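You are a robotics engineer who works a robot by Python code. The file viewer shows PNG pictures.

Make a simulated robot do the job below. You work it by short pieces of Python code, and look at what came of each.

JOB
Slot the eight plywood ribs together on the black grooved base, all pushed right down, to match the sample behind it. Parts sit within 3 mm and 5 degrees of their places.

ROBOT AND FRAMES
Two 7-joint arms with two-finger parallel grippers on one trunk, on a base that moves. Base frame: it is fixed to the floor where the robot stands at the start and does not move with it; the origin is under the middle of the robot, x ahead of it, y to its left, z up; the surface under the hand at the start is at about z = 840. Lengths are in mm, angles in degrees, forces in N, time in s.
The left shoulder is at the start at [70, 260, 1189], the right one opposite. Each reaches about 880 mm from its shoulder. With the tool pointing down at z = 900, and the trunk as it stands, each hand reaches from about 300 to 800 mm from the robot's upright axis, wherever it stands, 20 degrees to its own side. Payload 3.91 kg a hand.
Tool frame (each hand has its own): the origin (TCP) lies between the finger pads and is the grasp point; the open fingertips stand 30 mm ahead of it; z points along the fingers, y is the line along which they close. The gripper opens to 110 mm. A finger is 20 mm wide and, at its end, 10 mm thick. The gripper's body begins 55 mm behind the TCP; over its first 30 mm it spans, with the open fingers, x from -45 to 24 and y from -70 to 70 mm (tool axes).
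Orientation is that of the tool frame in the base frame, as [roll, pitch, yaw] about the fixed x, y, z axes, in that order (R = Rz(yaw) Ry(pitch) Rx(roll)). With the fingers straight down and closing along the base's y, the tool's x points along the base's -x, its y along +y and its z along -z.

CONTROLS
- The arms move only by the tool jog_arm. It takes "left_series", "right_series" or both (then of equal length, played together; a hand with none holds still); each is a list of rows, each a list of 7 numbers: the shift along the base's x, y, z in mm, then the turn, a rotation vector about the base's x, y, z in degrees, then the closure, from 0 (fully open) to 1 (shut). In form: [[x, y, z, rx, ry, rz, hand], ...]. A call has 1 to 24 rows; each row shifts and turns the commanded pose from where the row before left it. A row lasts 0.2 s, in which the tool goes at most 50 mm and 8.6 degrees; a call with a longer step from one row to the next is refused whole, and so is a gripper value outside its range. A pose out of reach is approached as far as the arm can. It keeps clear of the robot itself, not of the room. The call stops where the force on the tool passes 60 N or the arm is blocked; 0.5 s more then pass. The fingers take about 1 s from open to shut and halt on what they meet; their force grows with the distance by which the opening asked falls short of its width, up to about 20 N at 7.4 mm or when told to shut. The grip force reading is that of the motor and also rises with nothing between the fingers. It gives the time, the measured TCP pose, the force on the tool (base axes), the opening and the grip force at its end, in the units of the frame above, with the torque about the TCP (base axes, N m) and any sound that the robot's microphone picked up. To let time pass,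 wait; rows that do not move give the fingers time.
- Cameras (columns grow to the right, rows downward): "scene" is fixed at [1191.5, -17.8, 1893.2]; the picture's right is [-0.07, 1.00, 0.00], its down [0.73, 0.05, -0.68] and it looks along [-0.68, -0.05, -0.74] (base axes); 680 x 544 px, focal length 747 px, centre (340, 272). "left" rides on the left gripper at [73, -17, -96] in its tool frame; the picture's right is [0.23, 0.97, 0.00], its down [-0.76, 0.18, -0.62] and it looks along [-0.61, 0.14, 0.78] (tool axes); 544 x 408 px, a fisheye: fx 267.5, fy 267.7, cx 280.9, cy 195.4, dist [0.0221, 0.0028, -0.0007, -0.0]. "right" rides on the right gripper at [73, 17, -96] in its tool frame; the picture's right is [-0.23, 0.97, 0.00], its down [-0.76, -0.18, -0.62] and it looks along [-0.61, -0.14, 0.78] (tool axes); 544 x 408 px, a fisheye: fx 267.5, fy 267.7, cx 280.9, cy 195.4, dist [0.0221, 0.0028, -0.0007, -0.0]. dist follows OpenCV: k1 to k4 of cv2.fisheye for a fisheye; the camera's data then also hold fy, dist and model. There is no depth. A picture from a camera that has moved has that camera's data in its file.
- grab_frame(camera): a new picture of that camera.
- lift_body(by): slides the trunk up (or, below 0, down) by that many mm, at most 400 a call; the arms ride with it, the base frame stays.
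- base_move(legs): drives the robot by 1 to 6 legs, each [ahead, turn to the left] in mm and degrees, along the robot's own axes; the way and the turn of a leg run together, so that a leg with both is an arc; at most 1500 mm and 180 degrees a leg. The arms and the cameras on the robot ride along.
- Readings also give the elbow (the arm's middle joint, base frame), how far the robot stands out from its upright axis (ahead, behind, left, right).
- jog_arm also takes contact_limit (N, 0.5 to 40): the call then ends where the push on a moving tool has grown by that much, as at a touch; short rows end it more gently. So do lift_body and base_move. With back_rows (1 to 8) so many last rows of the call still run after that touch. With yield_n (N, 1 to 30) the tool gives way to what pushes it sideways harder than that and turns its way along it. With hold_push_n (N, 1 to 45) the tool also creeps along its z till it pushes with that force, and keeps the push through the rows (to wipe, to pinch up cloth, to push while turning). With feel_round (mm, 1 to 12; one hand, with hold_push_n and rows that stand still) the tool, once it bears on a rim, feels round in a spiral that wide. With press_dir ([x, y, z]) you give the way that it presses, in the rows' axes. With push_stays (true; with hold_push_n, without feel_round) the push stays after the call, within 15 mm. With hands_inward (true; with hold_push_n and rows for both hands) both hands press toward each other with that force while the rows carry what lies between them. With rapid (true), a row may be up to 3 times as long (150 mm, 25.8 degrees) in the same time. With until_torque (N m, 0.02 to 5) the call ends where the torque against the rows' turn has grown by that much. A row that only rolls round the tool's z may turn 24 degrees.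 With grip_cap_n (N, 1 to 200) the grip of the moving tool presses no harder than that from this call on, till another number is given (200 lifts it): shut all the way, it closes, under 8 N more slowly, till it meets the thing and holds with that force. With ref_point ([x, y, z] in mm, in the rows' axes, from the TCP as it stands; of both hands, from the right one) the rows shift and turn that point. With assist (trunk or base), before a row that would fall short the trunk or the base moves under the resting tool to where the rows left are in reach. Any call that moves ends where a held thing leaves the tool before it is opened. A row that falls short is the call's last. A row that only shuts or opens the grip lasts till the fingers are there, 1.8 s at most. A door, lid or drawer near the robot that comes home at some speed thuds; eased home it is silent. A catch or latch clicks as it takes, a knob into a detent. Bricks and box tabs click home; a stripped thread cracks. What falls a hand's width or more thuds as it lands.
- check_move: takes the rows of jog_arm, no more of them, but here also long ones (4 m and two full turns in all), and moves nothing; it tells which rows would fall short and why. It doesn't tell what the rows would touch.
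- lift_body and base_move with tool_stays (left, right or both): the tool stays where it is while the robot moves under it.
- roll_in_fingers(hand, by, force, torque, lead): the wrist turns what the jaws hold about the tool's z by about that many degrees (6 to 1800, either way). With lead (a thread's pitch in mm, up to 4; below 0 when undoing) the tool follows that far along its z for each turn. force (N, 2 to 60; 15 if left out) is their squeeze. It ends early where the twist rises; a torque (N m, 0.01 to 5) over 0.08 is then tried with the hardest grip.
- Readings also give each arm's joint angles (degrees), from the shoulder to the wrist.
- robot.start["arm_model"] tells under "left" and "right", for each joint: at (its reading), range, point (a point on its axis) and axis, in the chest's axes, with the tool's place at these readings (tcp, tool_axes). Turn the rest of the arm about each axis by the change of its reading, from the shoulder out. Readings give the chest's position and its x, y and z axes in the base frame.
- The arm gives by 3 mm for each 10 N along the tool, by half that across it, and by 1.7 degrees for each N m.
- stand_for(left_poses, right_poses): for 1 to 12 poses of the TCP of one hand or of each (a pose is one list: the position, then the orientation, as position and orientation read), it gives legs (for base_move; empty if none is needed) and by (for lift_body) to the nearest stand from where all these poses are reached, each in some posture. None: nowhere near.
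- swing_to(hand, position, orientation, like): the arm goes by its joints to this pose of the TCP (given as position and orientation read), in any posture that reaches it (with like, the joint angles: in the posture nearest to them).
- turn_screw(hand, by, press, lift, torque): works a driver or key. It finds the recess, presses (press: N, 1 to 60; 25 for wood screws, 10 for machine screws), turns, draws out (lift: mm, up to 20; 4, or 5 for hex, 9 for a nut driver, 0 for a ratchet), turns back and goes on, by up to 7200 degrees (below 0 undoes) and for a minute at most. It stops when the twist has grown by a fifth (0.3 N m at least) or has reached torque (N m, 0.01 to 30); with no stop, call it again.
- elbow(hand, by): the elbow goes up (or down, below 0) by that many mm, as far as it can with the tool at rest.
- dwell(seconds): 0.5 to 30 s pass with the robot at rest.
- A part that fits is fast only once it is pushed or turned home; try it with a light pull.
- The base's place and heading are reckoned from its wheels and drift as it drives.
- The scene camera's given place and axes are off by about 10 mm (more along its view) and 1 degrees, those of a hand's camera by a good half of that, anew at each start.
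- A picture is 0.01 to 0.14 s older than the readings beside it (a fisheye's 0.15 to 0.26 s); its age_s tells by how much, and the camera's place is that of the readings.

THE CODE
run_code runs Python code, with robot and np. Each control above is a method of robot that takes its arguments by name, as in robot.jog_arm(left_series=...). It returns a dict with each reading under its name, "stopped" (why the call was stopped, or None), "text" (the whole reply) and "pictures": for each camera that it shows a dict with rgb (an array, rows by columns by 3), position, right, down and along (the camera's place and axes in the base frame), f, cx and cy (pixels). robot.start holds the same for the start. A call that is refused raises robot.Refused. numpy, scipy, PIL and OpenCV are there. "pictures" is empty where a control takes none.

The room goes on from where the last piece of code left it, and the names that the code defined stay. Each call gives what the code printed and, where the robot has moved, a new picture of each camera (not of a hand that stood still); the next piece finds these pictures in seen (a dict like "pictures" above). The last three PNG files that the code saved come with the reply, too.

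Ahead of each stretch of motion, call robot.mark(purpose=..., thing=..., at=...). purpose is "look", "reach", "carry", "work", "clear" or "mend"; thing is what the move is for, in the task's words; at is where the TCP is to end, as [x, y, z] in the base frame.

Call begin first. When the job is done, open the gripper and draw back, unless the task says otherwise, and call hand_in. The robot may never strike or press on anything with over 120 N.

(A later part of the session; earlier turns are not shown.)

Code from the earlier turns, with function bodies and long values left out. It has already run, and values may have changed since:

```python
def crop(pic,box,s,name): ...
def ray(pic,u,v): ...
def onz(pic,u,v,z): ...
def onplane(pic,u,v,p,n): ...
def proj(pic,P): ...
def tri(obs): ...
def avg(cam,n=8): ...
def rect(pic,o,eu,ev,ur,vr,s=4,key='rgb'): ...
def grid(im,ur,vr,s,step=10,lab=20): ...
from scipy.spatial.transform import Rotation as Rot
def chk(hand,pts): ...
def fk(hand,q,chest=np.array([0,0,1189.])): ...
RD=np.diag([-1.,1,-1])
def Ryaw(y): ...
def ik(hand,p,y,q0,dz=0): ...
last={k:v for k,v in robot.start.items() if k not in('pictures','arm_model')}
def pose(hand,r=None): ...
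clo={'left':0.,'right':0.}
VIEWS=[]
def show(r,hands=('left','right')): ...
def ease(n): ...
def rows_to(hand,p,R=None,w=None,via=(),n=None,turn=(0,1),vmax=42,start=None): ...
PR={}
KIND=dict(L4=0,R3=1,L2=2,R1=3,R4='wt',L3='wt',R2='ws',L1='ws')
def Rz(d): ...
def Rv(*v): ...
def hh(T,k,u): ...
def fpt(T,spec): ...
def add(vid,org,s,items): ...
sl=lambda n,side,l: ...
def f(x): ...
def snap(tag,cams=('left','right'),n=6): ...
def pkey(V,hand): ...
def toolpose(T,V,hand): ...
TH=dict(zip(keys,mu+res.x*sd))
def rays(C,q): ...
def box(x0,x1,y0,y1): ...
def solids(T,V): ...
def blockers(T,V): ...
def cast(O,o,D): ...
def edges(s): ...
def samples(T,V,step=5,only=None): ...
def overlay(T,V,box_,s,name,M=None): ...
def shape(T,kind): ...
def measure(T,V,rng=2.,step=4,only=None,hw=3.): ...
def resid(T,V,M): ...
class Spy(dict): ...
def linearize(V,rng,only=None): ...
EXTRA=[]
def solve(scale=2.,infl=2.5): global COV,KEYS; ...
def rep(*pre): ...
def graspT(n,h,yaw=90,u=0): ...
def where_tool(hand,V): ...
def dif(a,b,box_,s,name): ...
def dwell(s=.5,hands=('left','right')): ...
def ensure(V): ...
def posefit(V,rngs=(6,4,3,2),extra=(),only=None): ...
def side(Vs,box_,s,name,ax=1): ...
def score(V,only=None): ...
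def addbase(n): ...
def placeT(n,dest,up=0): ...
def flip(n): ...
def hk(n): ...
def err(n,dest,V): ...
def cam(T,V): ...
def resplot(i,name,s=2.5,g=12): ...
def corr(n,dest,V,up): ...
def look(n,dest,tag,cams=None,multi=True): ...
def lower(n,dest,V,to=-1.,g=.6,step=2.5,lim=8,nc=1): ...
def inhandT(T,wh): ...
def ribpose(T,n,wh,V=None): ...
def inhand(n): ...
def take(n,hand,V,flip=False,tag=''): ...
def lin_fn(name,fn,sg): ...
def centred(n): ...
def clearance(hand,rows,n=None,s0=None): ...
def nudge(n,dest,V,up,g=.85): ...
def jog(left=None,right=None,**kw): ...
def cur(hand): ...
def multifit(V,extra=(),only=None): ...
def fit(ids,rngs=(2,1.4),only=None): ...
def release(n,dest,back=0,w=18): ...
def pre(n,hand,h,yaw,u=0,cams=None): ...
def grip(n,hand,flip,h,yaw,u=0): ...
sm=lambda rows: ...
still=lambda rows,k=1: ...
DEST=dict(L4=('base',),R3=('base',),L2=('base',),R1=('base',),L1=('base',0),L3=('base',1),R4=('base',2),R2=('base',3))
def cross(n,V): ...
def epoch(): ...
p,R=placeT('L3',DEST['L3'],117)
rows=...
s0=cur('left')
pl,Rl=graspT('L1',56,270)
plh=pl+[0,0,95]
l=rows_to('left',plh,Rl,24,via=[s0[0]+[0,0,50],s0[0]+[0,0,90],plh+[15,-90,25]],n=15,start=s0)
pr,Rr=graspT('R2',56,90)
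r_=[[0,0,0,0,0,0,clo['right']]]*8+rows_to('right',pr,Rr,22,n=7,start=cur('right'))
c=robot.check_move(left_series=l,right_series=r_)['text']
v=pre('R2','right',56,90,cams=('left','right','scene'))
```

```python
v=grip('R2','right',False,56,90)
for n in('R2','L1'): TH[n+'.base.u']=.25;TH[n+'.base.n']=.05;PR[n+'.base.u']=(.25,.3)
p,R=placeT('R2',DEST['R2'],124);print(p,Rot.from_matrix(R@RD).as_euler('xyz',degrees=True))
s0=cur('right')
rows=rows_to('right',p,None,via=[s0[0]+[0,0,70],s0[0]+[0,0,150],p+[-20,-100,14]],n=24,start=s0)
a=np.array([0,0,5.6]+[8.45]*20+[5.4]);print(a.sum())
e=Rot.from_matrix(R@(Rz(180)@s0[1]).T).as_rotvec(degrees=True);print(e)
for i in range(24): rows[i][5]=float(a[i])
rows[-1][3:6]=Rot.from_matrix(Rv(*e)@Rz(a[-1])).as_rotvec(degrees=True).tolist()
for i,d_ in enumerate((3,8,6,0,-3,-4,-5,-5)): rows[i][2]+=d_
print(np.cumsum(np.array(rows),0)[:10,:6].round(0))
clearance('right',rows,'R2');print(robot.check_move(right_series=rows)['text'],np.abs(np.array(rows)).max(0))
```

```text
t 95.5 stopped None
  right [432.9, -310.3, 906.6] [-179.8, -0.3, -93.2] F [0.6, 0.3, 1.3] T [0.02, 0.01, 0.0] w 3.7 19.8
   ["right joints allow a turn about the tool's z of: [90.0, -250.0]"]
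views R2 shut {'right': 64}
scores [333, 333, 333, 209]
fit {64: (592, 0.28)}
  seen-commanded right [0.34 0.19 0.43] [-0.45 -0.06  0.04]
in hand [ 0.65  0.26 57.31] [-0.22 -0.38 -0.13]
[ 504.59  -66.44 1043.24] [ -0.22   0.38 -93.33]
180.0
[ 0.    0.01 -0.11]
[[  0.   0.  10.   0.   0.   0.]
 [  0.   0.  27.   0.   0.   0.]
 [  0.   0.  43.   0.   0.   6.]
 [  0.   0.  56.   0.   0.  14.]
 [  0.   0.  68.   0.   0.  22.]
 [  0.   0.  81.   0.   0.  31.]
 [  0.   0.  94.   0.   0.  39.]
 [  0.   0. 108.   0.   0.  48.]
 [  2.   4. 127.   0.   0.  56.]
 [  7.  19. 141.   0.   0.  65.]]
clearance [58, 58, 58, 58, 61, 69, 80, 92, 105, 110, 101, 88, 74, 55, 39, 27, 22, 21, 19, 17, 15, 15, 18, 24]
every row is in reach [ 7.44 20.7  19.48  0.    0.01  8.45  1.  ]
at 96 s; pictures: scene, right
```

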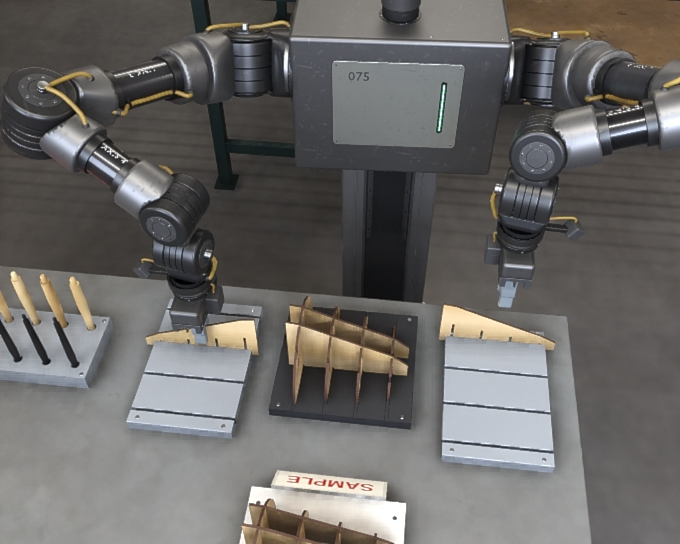

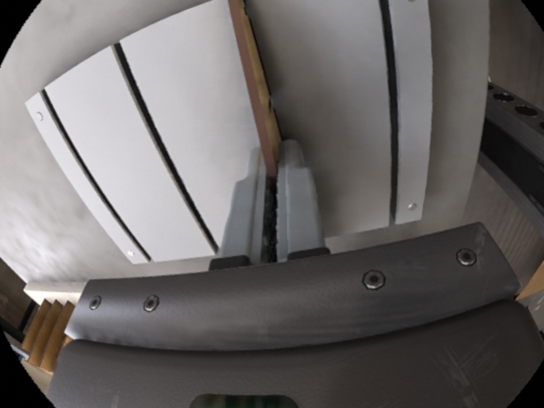

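```python
robot.mark(purpose='carry',thing='low wedge rib, turned end for end, into the far outer slots',at=(p-[0,0,124]).round(1).tolist())
jog(right=rows);dwell(.5,('right',))
v=look('R2',DEST['R2'],'R2 hover',('right','scene'));cross('R2',v['right']);rep('L3.base','R4.base')
overlay(TH,v['right'],(0,0,544,290),2.5,'a.png');overlay(TH,v['scene'],(260,230,440,440),5,'c.png')
```

```text
t 100.8 stopped None
  right [506.1, -67.5, 1041.7] [179.9, 0.1, 86.4] F [0.2, -0.5, 0.2] T [-0.03, -0.02, -0.01] w 3.7 20.0
   ["right joints allow a turn about the tool's z of: [260.0, -100.0]"]
t 101.3 stopped None
  right [506.4, -67.2, 1041.4] [179.9, 0.1, 86.3] F [0.5, 0.3, -0.5] T [0.01, 0.0, -0.01] w 3.7 19.6
  mean F [[-0.1, -0.26, -0.57]]
views R2 hover {'right': 65, 'scene': 66}
scores [514, 514, 514, 515]
fit {65: (848, 0.17), 66: (1181, 0.18)}
  seen-commanded right [ 0.42  0.53 -1.82] [-0.57 -0.24 -0.22]
ERR R2 pos [  0.58   0.43 122.09] rot [-0.47 -0.29 -0.38]
  tool (array([ 505.01,  -65.91, 1041.41]), array([  0.05,  -0.17, -93.56])) slip [ 0.09 -0.04  0.06 -0.02  0.09  0.16]
cross dx [-0.02  0.26  0.53  0.88] dy [0.33 0.39 0.43 0.41]
R4.base.u 0.29±0.10; R4.base.n 0.29±0.08; R4.base.z 0.48±0.12; R4.base.yaw 0.11±0.05; R4.base.lean -0.19±0.07; R4.base.pitch -0.06±0.07; L3.base.u 0.39±0.19; L3.base.n 0.24±0.18; L3.base.z 0.26±0.37; L3.base.yaw -0.01±0.12; L3.base.lean -0.05±0.14; L3.base.pitch -0.01±0.21
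at 101 s; pictures: scene, right, a.png, c.png
```

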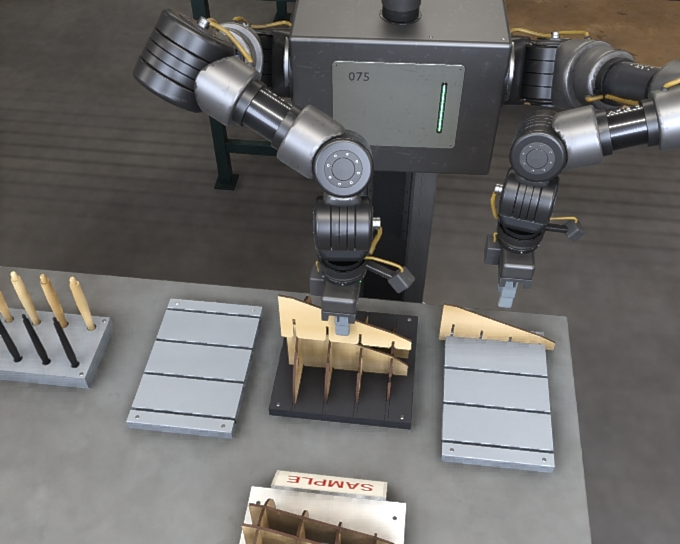

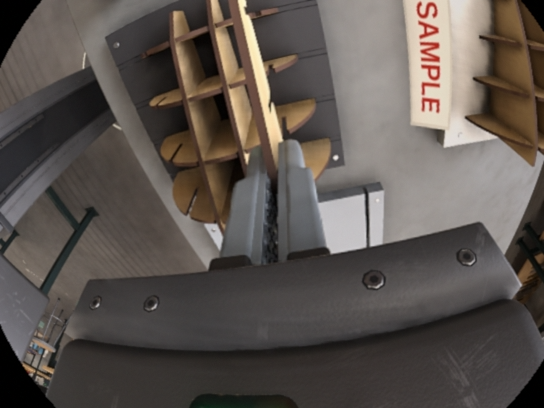

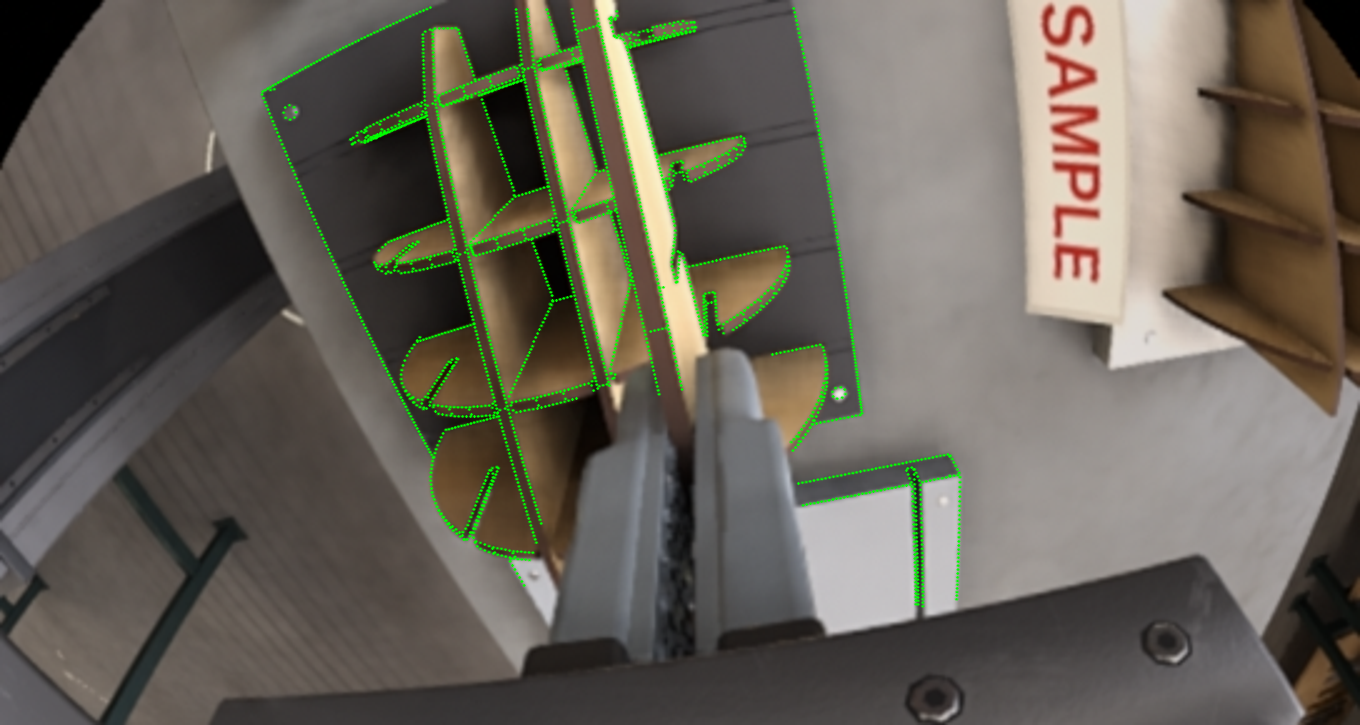

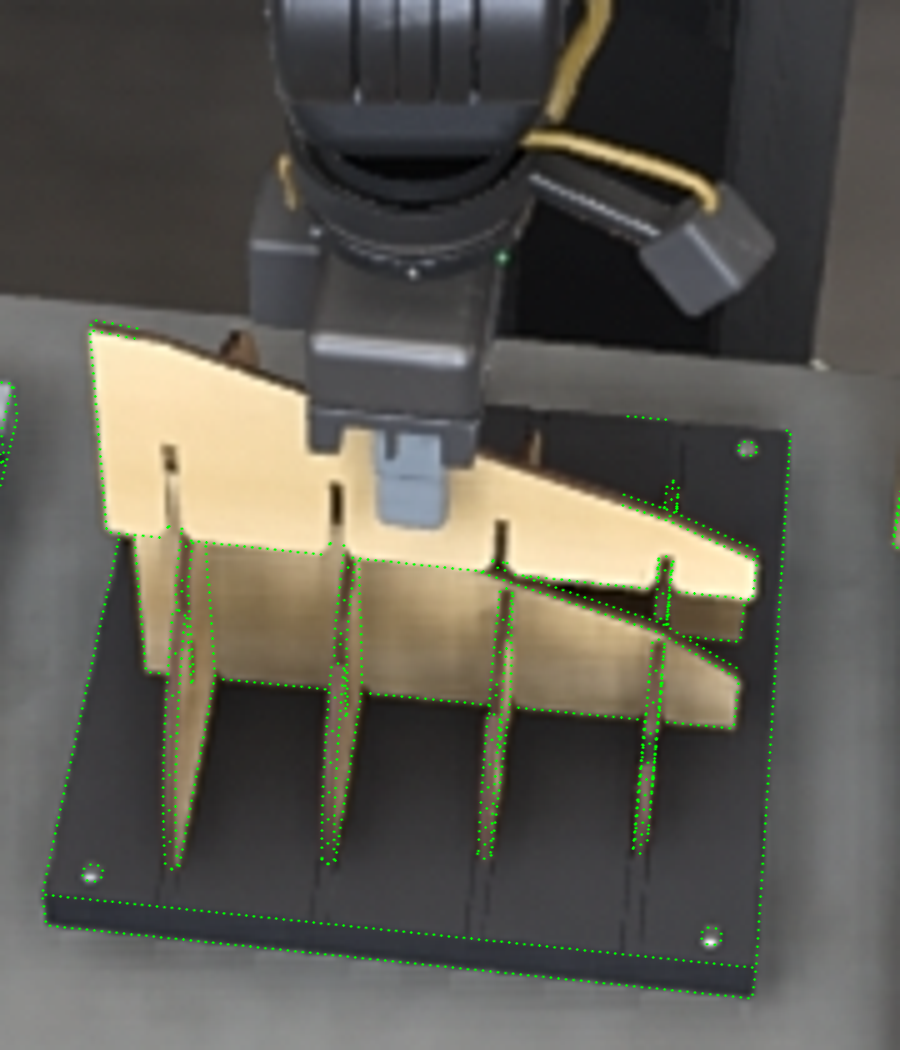

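```python
for n in('R2','L1'): TH[n+'.base.u']=.3;TH[n+'.base.n']=.2;PR[n+'.base.u']=(.3,.3);PR[n+'.base.n']=(.2,.3)
lower('R2',DEST['R2'],v['right'],to=52,g=.8,step=5,lim=6)
v=look('R2',DEST['R2'],'R2 half',('right',));cross('R2',v['right'])
```

```text
t 104.7 stopped None
  right [505.0, -68.1, 970.2] [-179.9, -0.4, 86.8] F [0.3, -0.8, -0.7] T [-0.05, -0.01, 0.03] w 3.7 19.7
   ["right joints allow a turn about the tool's z of: [260.0, -100.0]"]
views R2 half {'right': 67}
scores [309, 309, 311, 548]
fit {67: (923, 0.18)}
  seen-commanded right [-1.18 -0.27  2.08] [ 0.08 -0.26  0.14]
ERR R2 pos [-0.91  0.1  54.31] rot [ 0.04 -0.33  0.05]
  tool (array([503.73, -66.86, 973.39]), array([  0.07,   0.3 , -93.11])) slip [ 0.11 -0.06 -0.01 -0.04  0.12  0.17]
cross dx [-0.77 -0.87 -0.97 -1.  ] dy [0.03 0.13 0.16 0.1 ]
at 105 s; pictures: scene, right
```

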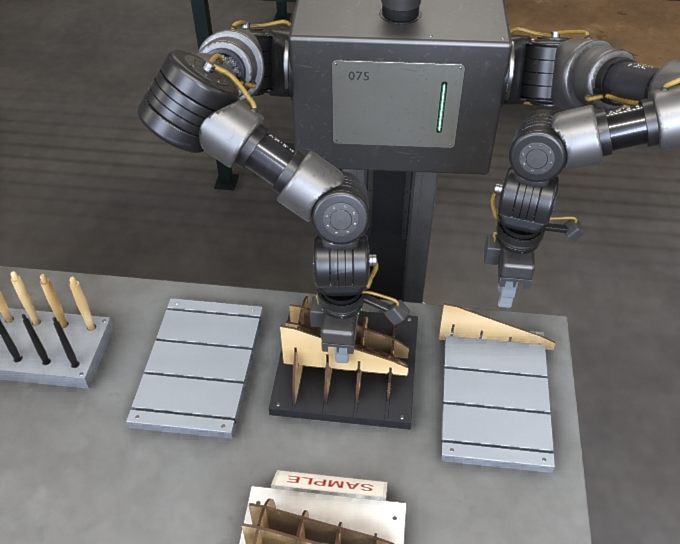

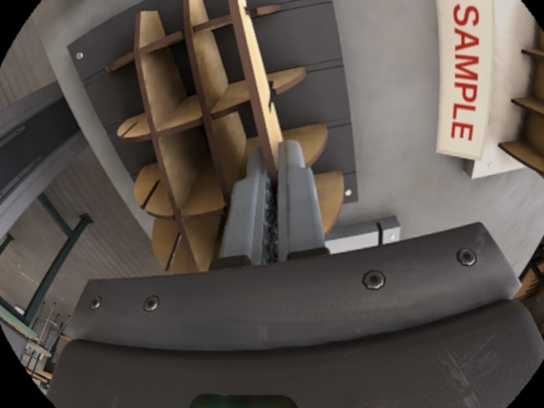

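```python
lower('R2',DEST['R2'],v['right'],to=-2,g=.7,step=4,lim=10)
epoch();v=look('R2',DEST['R2'],'R2 in',('right','scene'));cross('R2',v['right']);crop(v['scene'],(260,250,440,440),5,'c.png')
```

```text
t 108.5 stopped stopped in row 15 (right hand): the force on the tool changed by as much as was asked; the commanded pose now lies on the row's line, as far along as the tool got
  right [505.3, -67.8, 920.3] [-179.6, -0.4, 86.8] F [0.4, -0.7, 0.1] T [0.08, -0.03, -0.04] w 3.7 20.6
   ["right joints allow a turn about the tool's z of: [260.0, -90.0]", "stopped in row 15 (right hand): the force on the tool changed by as much as was asked; the commanded pose now lies on the row's line, as far along as the tool got"]
views R2 in {'right': 68, 'scene': 69}
scores [534, 534, 535, 269]
fit {68: (906, 0.16), 69: (989, 0.19)}
  seen-commanded right [-0.18  0.28 -1.26] [-0.08  0.03  0.03]
ERR R2 pos [ 0.01 -0.51 -0.04] rot [ 0.09  0.16 -0.02]
  tool (array([505.12, -67.52, 919.04]), array([ -0.43,   0.32, -93.17])) slip [ 0.03 -0.07 -0.04 -0.04  0.15  0.18]
cross dx [-0.16 -0.16  0.05  0.16] dy [-0.38 -0.24 -0.13 -0.3 ]
at 109 s; pictures: scene, right, c.png
```

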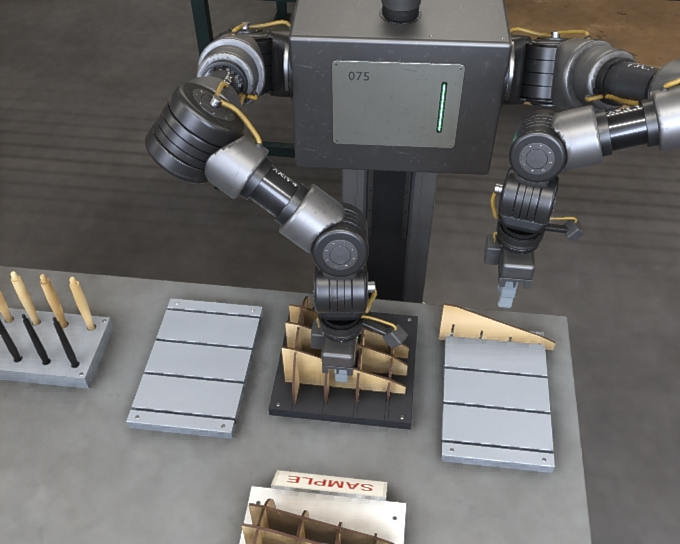

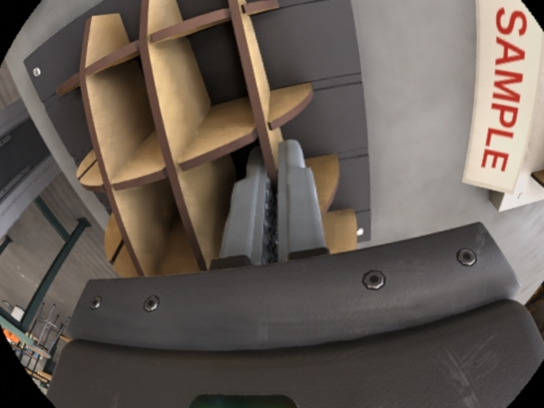

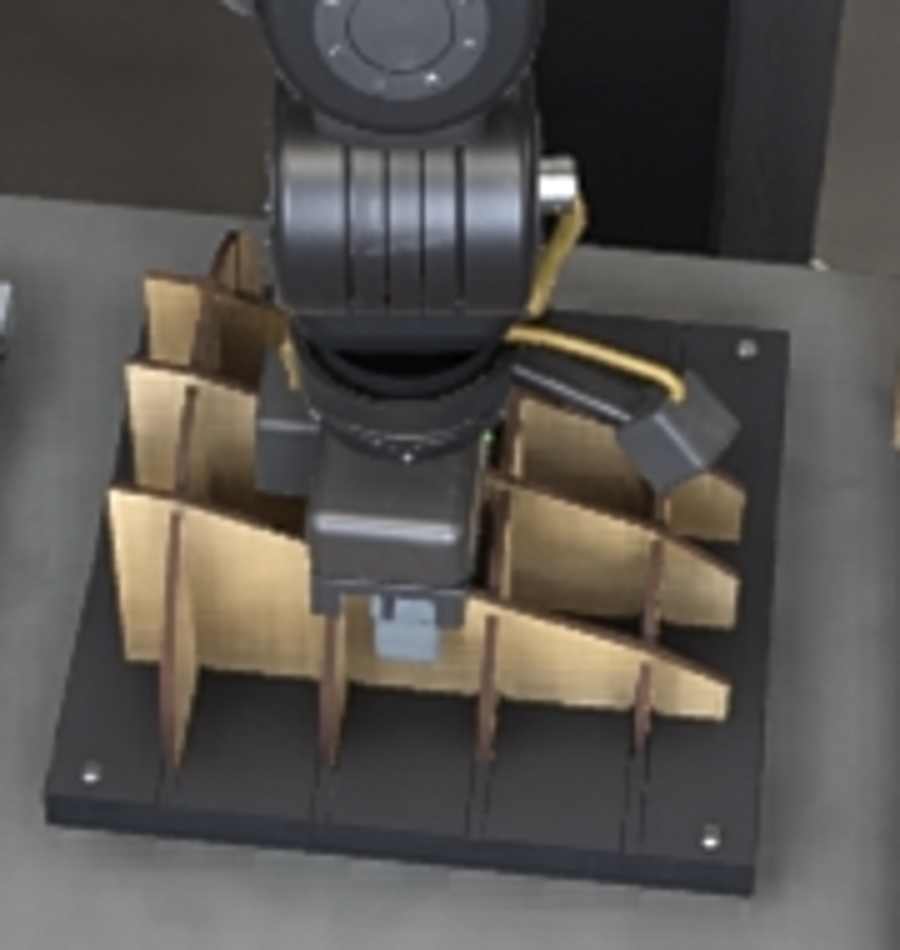

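```python
release('R2',DEST['R2'],w=16)
s0=cur('right');prh=np.array([505,-335,1075.])
r_=rows_to('right',prh,None,None,via=[s0[0]+[0,0,60],s0[0]+[0,0,125]],n=15,start=s0)
for i in range(5,15): r_[i][6]=float(max(0,clo['right']*(1-(i-4)/8)))
pl,Rl=graspT('L1',56,270)
l=[[0,0,0,0,0,0,clo['left']]]*8+rows_to('left',pl,Rl,22,n=7,start=cur('left'))
clearance('left',l);clearance('right',r_);c=robot.check_move(left_series=l,right_series=r_)['text'];print(c);print(np.cumsum(np.array(r_),0)[:7,:3].round(1))
assert c.startswith('every') and last['right_grip_width']>14
robot.mark(purpose='reach',thing='last low wedge rib (left hand) as the right hand draws back',at=pl.round(1).tolist())
jog(still(l,2),still(r_,2))
v=pre('L1','left',56,270,cams=('left','scene'));rep('R2.base')
```

```text
t 109.5 stopped None
  right [505.4, -67.7, 920.1] [-179.6, -0.4, 86.8] F [0.4, -0.6, -0.3] T [0.03, -0.01, 0.03] w 16.5 0.1
   ["right joints allow a turn about the tool's z of: [260.0, -90.0]"]
clearance [50, 50, 50, 50, 50, 50, 50, 50, 43, 31, 17, 8, 8, 8, 9]
clearance [5, 5, 6, 10, 26, 43, 45, 47, 51, 65, 88, 112, 135, 153, 168]
every row is in reach
[[  0.    0.   11.4]
 [  0.    0.   28.1]
 [  0.    0.   49.7]
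 [  0.    0.   75.5]
 [ -0.   -4.5 103.8]
 [ -0.  -31.7 120.1]
 [ -0.  -64.1 129.4]]
t 113.1 stopped None
  left [391.0, 191.4, 904.0] [-179.8, -0.1, 86.8] F [-1.0, 0.2, -0.1] T [0.0, -0.01, 0.01] w 22.4 0.0
  right [505.0, -334.4, 1073.6] [-179.5, -0.7, 86.9] F [0.0, -0.1, 0.4] T [-0.01, 0.03, -0.02] w 110.0 0.1
   ["left joints allow a turn about the tool's z of: [270.0, -70.0]", "right joints allow a turn about the tool's z of: [290.0, -60.0]"]
views L1 pre {'left': 70, 'scene': 71}
scores [290, 290, 290, 289]
fit {70: (583, 0.28), 71: (1312, 0.18)}
  seen-commanded left [ 0.99 -0.27 -0.52] [ 0.29  0.26 -0.09]
off [ 0.92 -0.26 -0.51] [ 0.29  0.26 -0.09]
R2.base.u -0.14±0.19; R2.base.n 0.24±0.26; R2.base.z 0.41±0.44; R2.base.yaw -0.04±0.16; R2.base.lean -0.02±0.25; R2.base.pitch 0.20±0.24
at 113 s; pictures: scene, right, left
```

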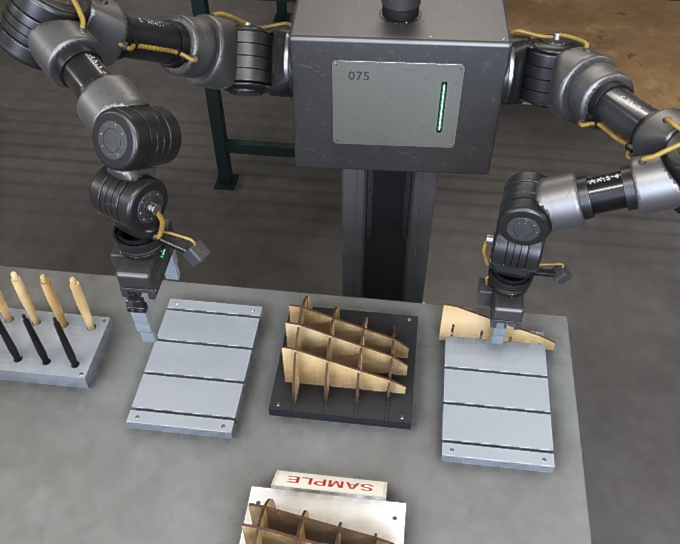

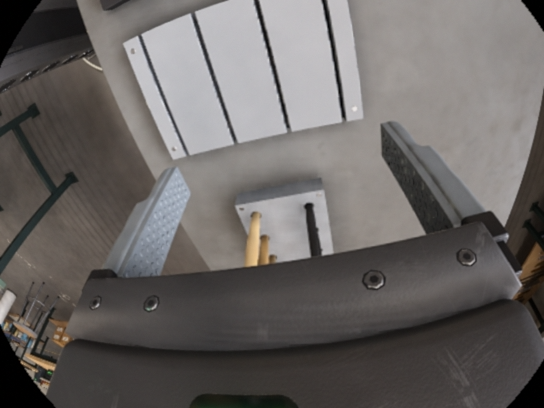

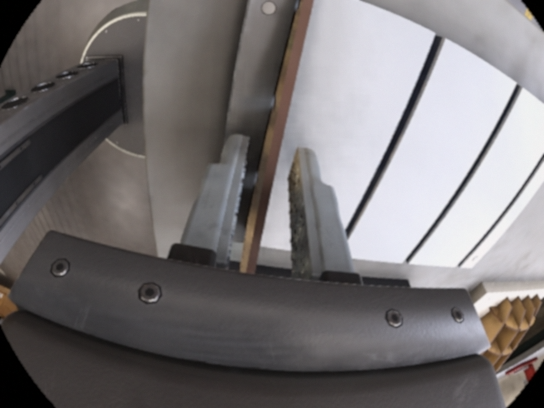

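```python
v=grip('L1','left',False,56,270)
TH['L1.base.u']=0.;PR['L1.base.u']=(0.,.3)
p,R=placeT('L1',DEST['L1'],101);print(p,Rot.from_matrix(R@RD).as_euler('xyz',degrees=True))
s0=cur('left')
rows=still(rows_to('left',p,R,via=[s0[0]+[0,0,60],s0[0]+[0,0,130],p+[0,100,22],p+[0,0,20]],turn=(.2,.9),n=16,start=s0),2)
clearance('left',rows,'L1');print(robot.check_move(left_series=rows+[[0,0,-104,0,0,0,1]])['text'],np.abs(np.array(rows)).max(0))
```

```text
t 113.7 stopped None
  left [391.0, 190.5, 905.8] [-180.0, 0.1, 86.8] F [-0.5, -0.2, 0.4] T [0.0, 0.01, 0.05] w 3.4 19.8
   ["left joints allow a turn about the tool's z of: [270.0, -70.0]"]
views L1 shut {'left': 72}
scores [286, 286, 286, 286]
fit {72: (506, 0.22)}
  seen-commanded left [-0.3   0.33  1.58] [-0.33 -0.31 -0.  ]
in hand [ 0.09 -0.19 57.04] [0.3  0.23 0.11]
[ 397.15  -59.69 1020.03] [  0.3   -0.23 -93.09]
clearance [73, 73, 73, 74, 81, 91, 85, 80, 66, 59, 45, 41, 26, 22, 15, 6, 6, 6]
every row is in reach [ 1.41 32.08 26.8   0.    0.01  0.02  1.  ]
at 114 s; pictures: scene, left
```

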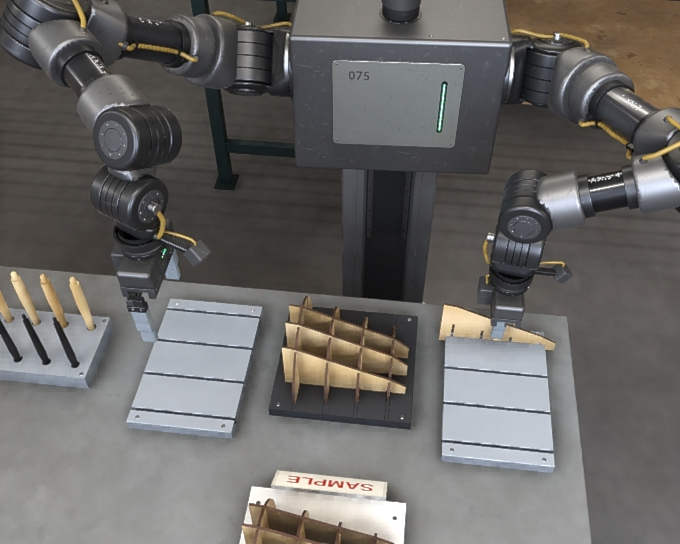

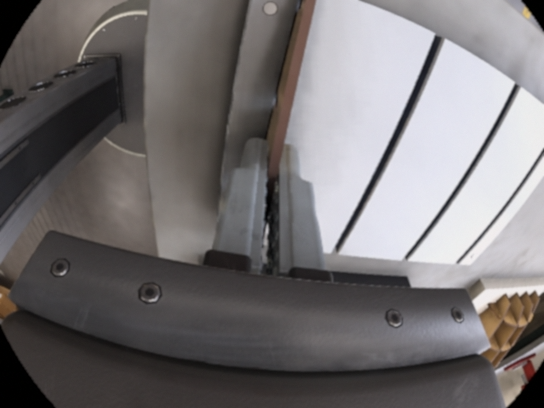

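```python
robot.mark(purpose='carry',thing='last low wedge rib into the near outer slots',at=(p-[0,0,101]).round(1).tolist())
jog(left=rows)
v=look('L1',DEST['L1'],'L1 hover',('left','scene'));cross('L1',v['left'])
overlay(TH,v['left'],(0,0,544,290),2.5,'a.png')
```

```text
t 117.6 stopped None
  left [396.4, -61.8, 1019.8] [179.9, 0.1, 86.8] F [-0.5, 0.1, -1.2] T [-0.01, 0.0, -0.01] w 3.4 19.7
   ["left joints allow a turn about the tool's z of: [220.0, -60.0]"]
views L1 hover {'left': 73, 'scene': 74}
scores [508, 507, 507, 508]
fit {73: (926, 0.31), 74: (1412, 0.18)}
  seen-commanded left [-0.59 -1.13 -1.83] [-0.04  0.16 -0.1 ]
ERR L1 pos [-0.44 -1.21 99.66] rot [ 0.1   0.18 -0.12]
  tool (array([ 396.55,  -60.82, 1018.2 ]), array([  0.15,  -0.28, -93.19])) slip [-0.18  0.26 -0.44 -0.    0.15  0.02]
cross dx [-0.79 -0.55 -0.33 -0.1 ] dy [-1.15 -1.08 -1.2  -1.32]
at 118 s; pictures: scene, left, a.png
```

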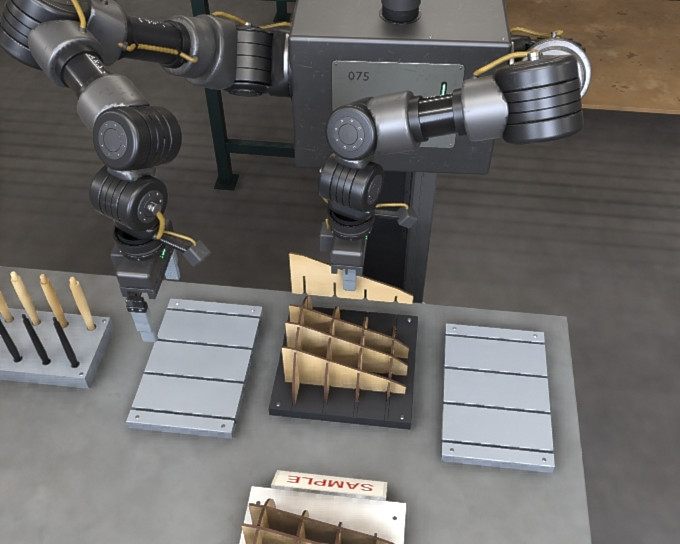

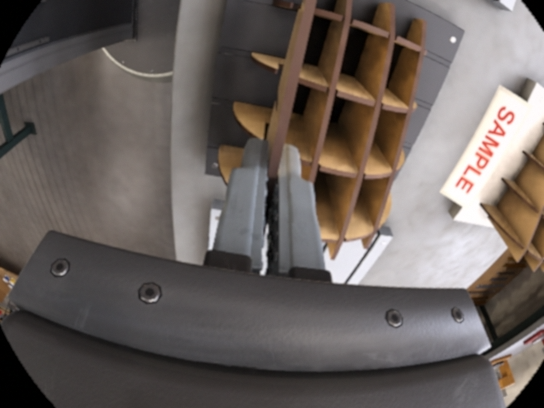

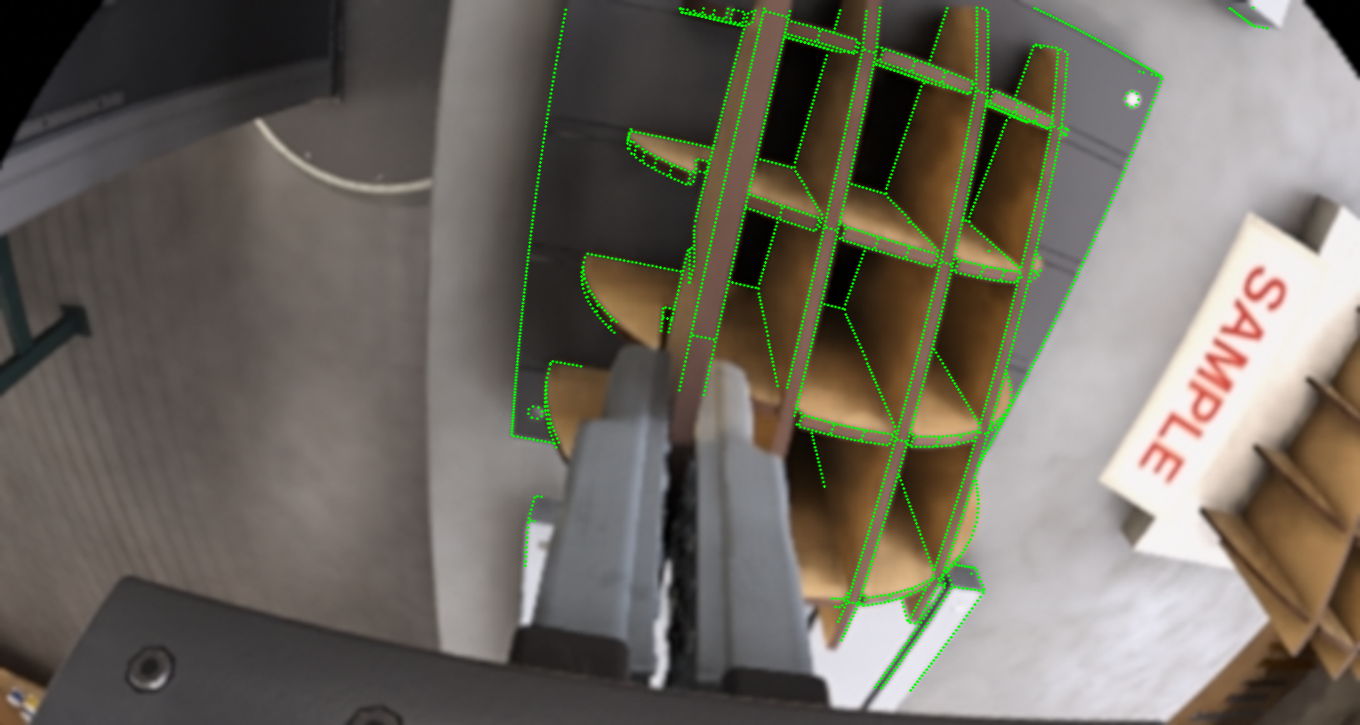

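```python
lower('L1',DEST['L1'],v['left'],to=52,g=.8,step=5,lim=6)
v=look('L1',DEST['L1'],'L1 half',('left',));cross('L1',v['left'])
```

```text
t 120.0 stopped None
  left [398.0, -59.2, 970.5] [179.9, 0.0, 86.8] F [0.7, -0.5, -1.1] T [0.01, -0.02, -0.01] w 3.4 19.8
   ["left joints allow a turn about the tool's z of: [210.0, -60.0]"]
views L1 half {'left': 75}
scores [535, 536, 537, 537]
fit {75: (983, 0.28)}
  seen-commanded left [0.52 0.94 1.25] [ 0.16  0.25 -0.11]
ERR L1 pos [ 0.08  1.01 53.43] rot [ 0.22  0.29 -0.12]
  tool (array([397.35, -58.84, 971.79]), array([  0.03,  -0.21, -93.2 ])) slip [-0.12  0.25 -0.52 -0.02  0.2   0.01]
cross dx [-0.19  0.02  0.23  0.47] dy [1.07 1.14 1.06 0.86]
at 120 s; pictures: scene, left
```

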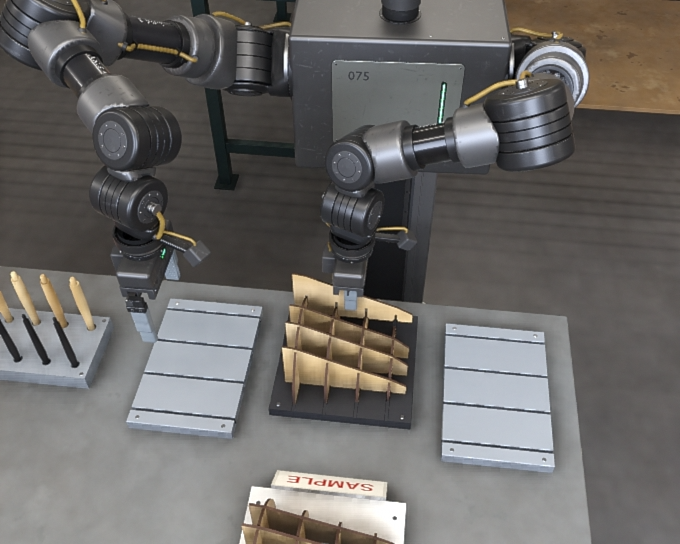

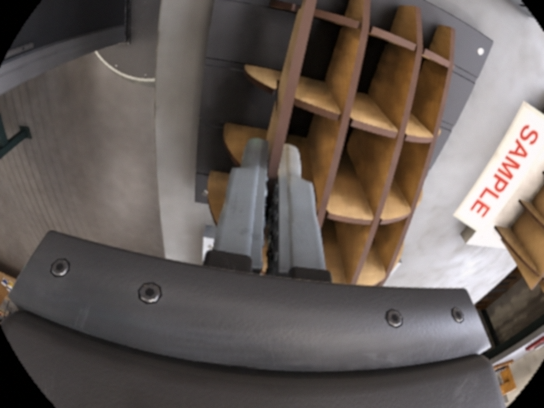

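```python
lower('L1',DEST['L1'],v['left'],to=-3,g=.65,step=4,lim=10)
epoch();v=look('L1',DEST['L1'],'L1 in',('left','scene'));cross('L1',v['left']);crop(v['scene'],(260,250,440,440),5,'c.png')
```

```text
t 123.9 stopped stopped in row 15 (left hand): the force on the tool changed by as much as was asked; the commanded pose now lies on the row's line, as far along as the tool got
  left [396.2, -59.2, 919.8] [179.4, 0.5, 87.3] F [0.9, -0.1, 1.0] T [0.07, -0.06, -0.04] w 3.4 20.0
   ["left joints allow a turn about the tool's z of: [190.0, -60.0]", "stopped in row 15 (left hand): the force on the tool changed by as much as was asked; the commanded pose now lies on the row's line, as far along as the tool got"]
views L1 in {'left': 76, 'scene': 77}
scores [550, 550, 550, 287]
fit {76: (989, 0.22), 77: (1217, 0.18)}
  seen-commanded left [ 0.47 -1.2  -1.11] [ 0.07  0.22 -0.1 ]
ERR L1 pos [-0.19 -0.85  0.35] rot [ 0.   -0.06  0.26]
  tool (array([396.67, -60.4 , 918.69]), array([  0.38,  -0.44, -92.8 ])) slip [-0.1   0.21 -0.57 -0.04  0.22  0.04]
cross dx [ 0.3   0.36 -0.06 -0.3 ] dy [-0.75 -0.67 -0.6  -0.8 ]
at 124 s; pictures: scene, left, c.png
```

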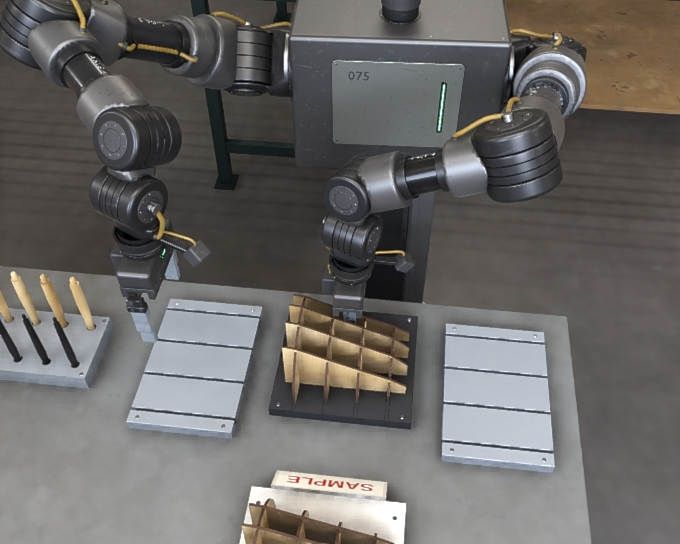

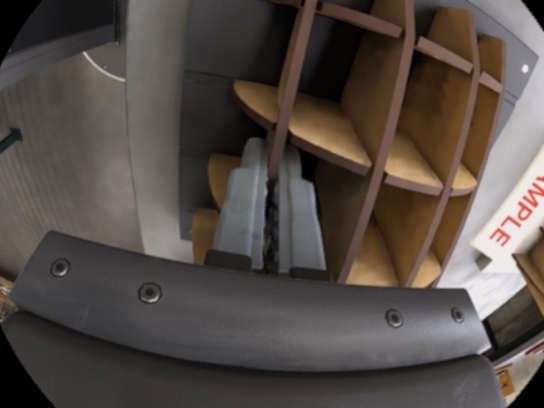

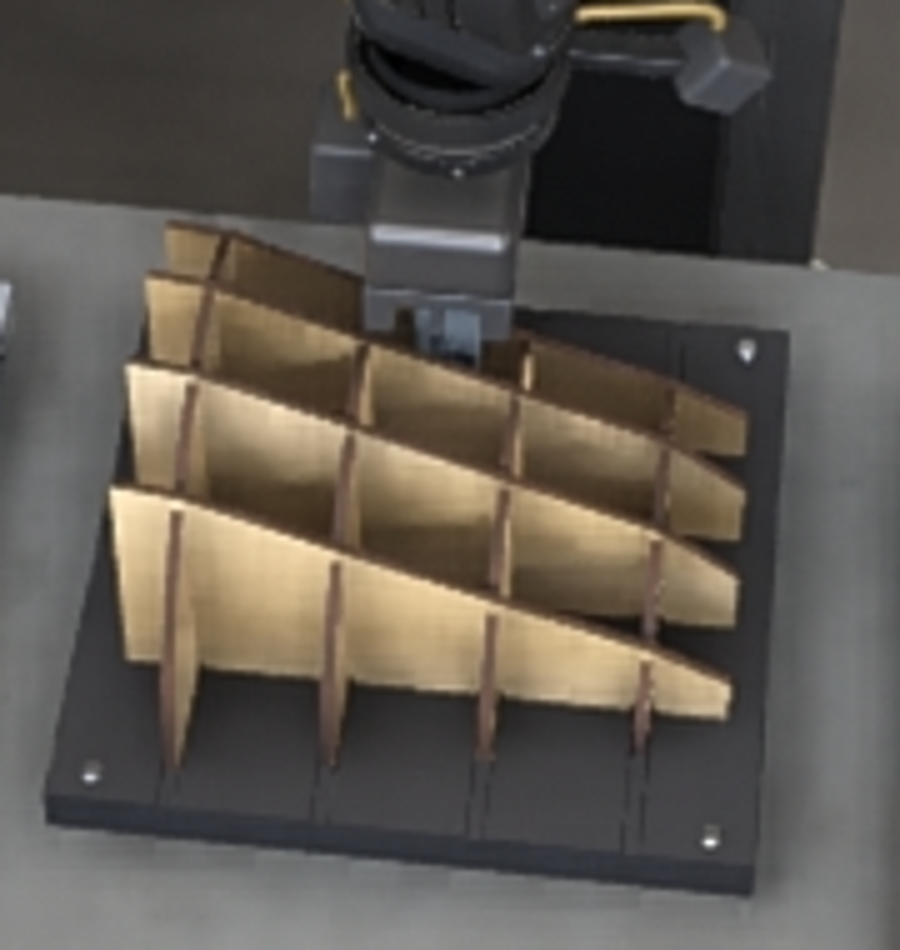

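```python
release('L1',DEST['L1'],w=16)
s0=cur('left');pe=np.array([420,130,1110.])
l=rows_to('left',pe,None,None,via=[s0[0]+[0,0,60],s0[0]+[0,0,125]],n=14,start=s0)
for i in range(5,14): l[i][6]=float(max(0,clo['left']*(1-(i-4)/8)))
clearance('left',l);c=robot.check_move(left_series=l)['text'];print(c)
assert c.startswith('every') and last['left_grip_width']>14
robot.mark(purpose='clear',thing='draw back from the finished rib assembly',at=pe.tolist())
jog(left=still(l,2))
v=snap('final',('left','right','scene'))
epoch()
EXTRA[:]=[e for e in EXTRA if not any('.base.' in k for k in e[0])]
for n in KIND:
    for a,s in dict(u=2,n=2,z=2,yaw=1,lean=1.5,pitch=1).items(): PR[f'{n}.base.{a}']=(0,s)
multifit(v['left']);fit([v['left']['id'],v['scene']['id']],(3,2,1.4))
for n in KIND: rep(n+'.base')
overlay(TH,v['scene'],(260,270,440,440),5,'a.png');crop(v['left'],(130,100,410,290),4,'b.png');side([VIEWS[2],v['scene']],(0,250,680,544),1.8,'c.png',0)
```

```text
t 124.6 stopped None
  left [396.4, -59.4, 919.6] [179.4, 0.5, 87.3] F [-0.1, 0.2, 0.6] T [0.0, -0.02, 0.01] w 16.5 0.0
   ["left joints allow a turn about the tool's z of: [190.0, -60.0]"]
clearance [5, 5, 5, 11, 22, 45, 72, 96, 115, 136, 152, 167, 180, 191]
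every row is in reach
t 128.0 stopped None
  left [419.5, 132.0, 1111.1] [179.6, 0.5, 87.2] F [-0.1, 0.1, -0.1] T [-0.01, 0.02, 0.01] w 110.0 0.1
   ["left joints allow a turn about the tool's z of: [270.0, -70.0]"]
views final {'left': 78, 'right': 79, 'scene': 80}
scores [534, 533, 534, 534]
fit {78: (917, 0.22), 80: (1388, 0.16)}
  seen-commanded left [-0.84  1.2   0.8 ] [-0.18 -0.19 -0.03]
L4.base.u 0.01±0.46; L4.base.n -0.98±0.66; L4.base.z 0.76±0.50; L4.base.yaw 0.20±0.22; L4.base.lean -0.43±0.35; L4.base.pitch 0.15±0.33
R3.base.u -0.17±0.39; R3.base.n -0.60±0.65; R3.base.z 1.61±0.44; R3.base.yaw 0.25±0.22; R3.base.lean -0.24±0.42; R3.base.pitch 0.23±0.33
L2.base.u -0.27±0.33; L2.base.n -0.44±0.59; L2.base.z 1.11±0.43; L2.base.yaw 0.29±0.23; L2.base.lean -0.07±0.47; L2.base.pitch -0.05±0.38
R1.base.u -0.28±0.40; R1.base.n 0.08±0.51; R1.base.z 1.24±0.49; R1.base.yaw 0.14±0.26; R1.base.lean 0.45±0.55; R1.base.pitch 0.06±0.47
R4.base.u 0.00±0.29; R4.base.n -0.13±0.40; R4.base.z 0.75±0.30; R4.base.yaw -0.04±0.19; R4.base.lean 0.13±0.30; R4.base.pitch 0.06±0.20
L3.base.u 0.18±0.37; L3.base.n -0.18±0.42; L3.base.z 0.92±0.33; L3.base.yaw -0.11±0.19; L3.base.lean 0.23±0.33; L3.base.pitch 0.12±0.22
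R2.base.u -0.19±0.22; R2.base.n 0.14±0.25; R2.base.z 0.42±0.26; R2.base.yaw 0.06±0.15; R2.base.lean -0.42±0.23; R2.base.pitch 0.21±0.20
L1.base.u -0.66±0.54; L1.base.n -0.11±0.99; L1.base.z 0.23±0.37; L1.base.yaw 0.17±0.39; L1.base.lean -0.09±0.91; L1.base.pitch 0.12±0.25
at 128 s; pictures: scene, left, a.png, b.png, c.png
```

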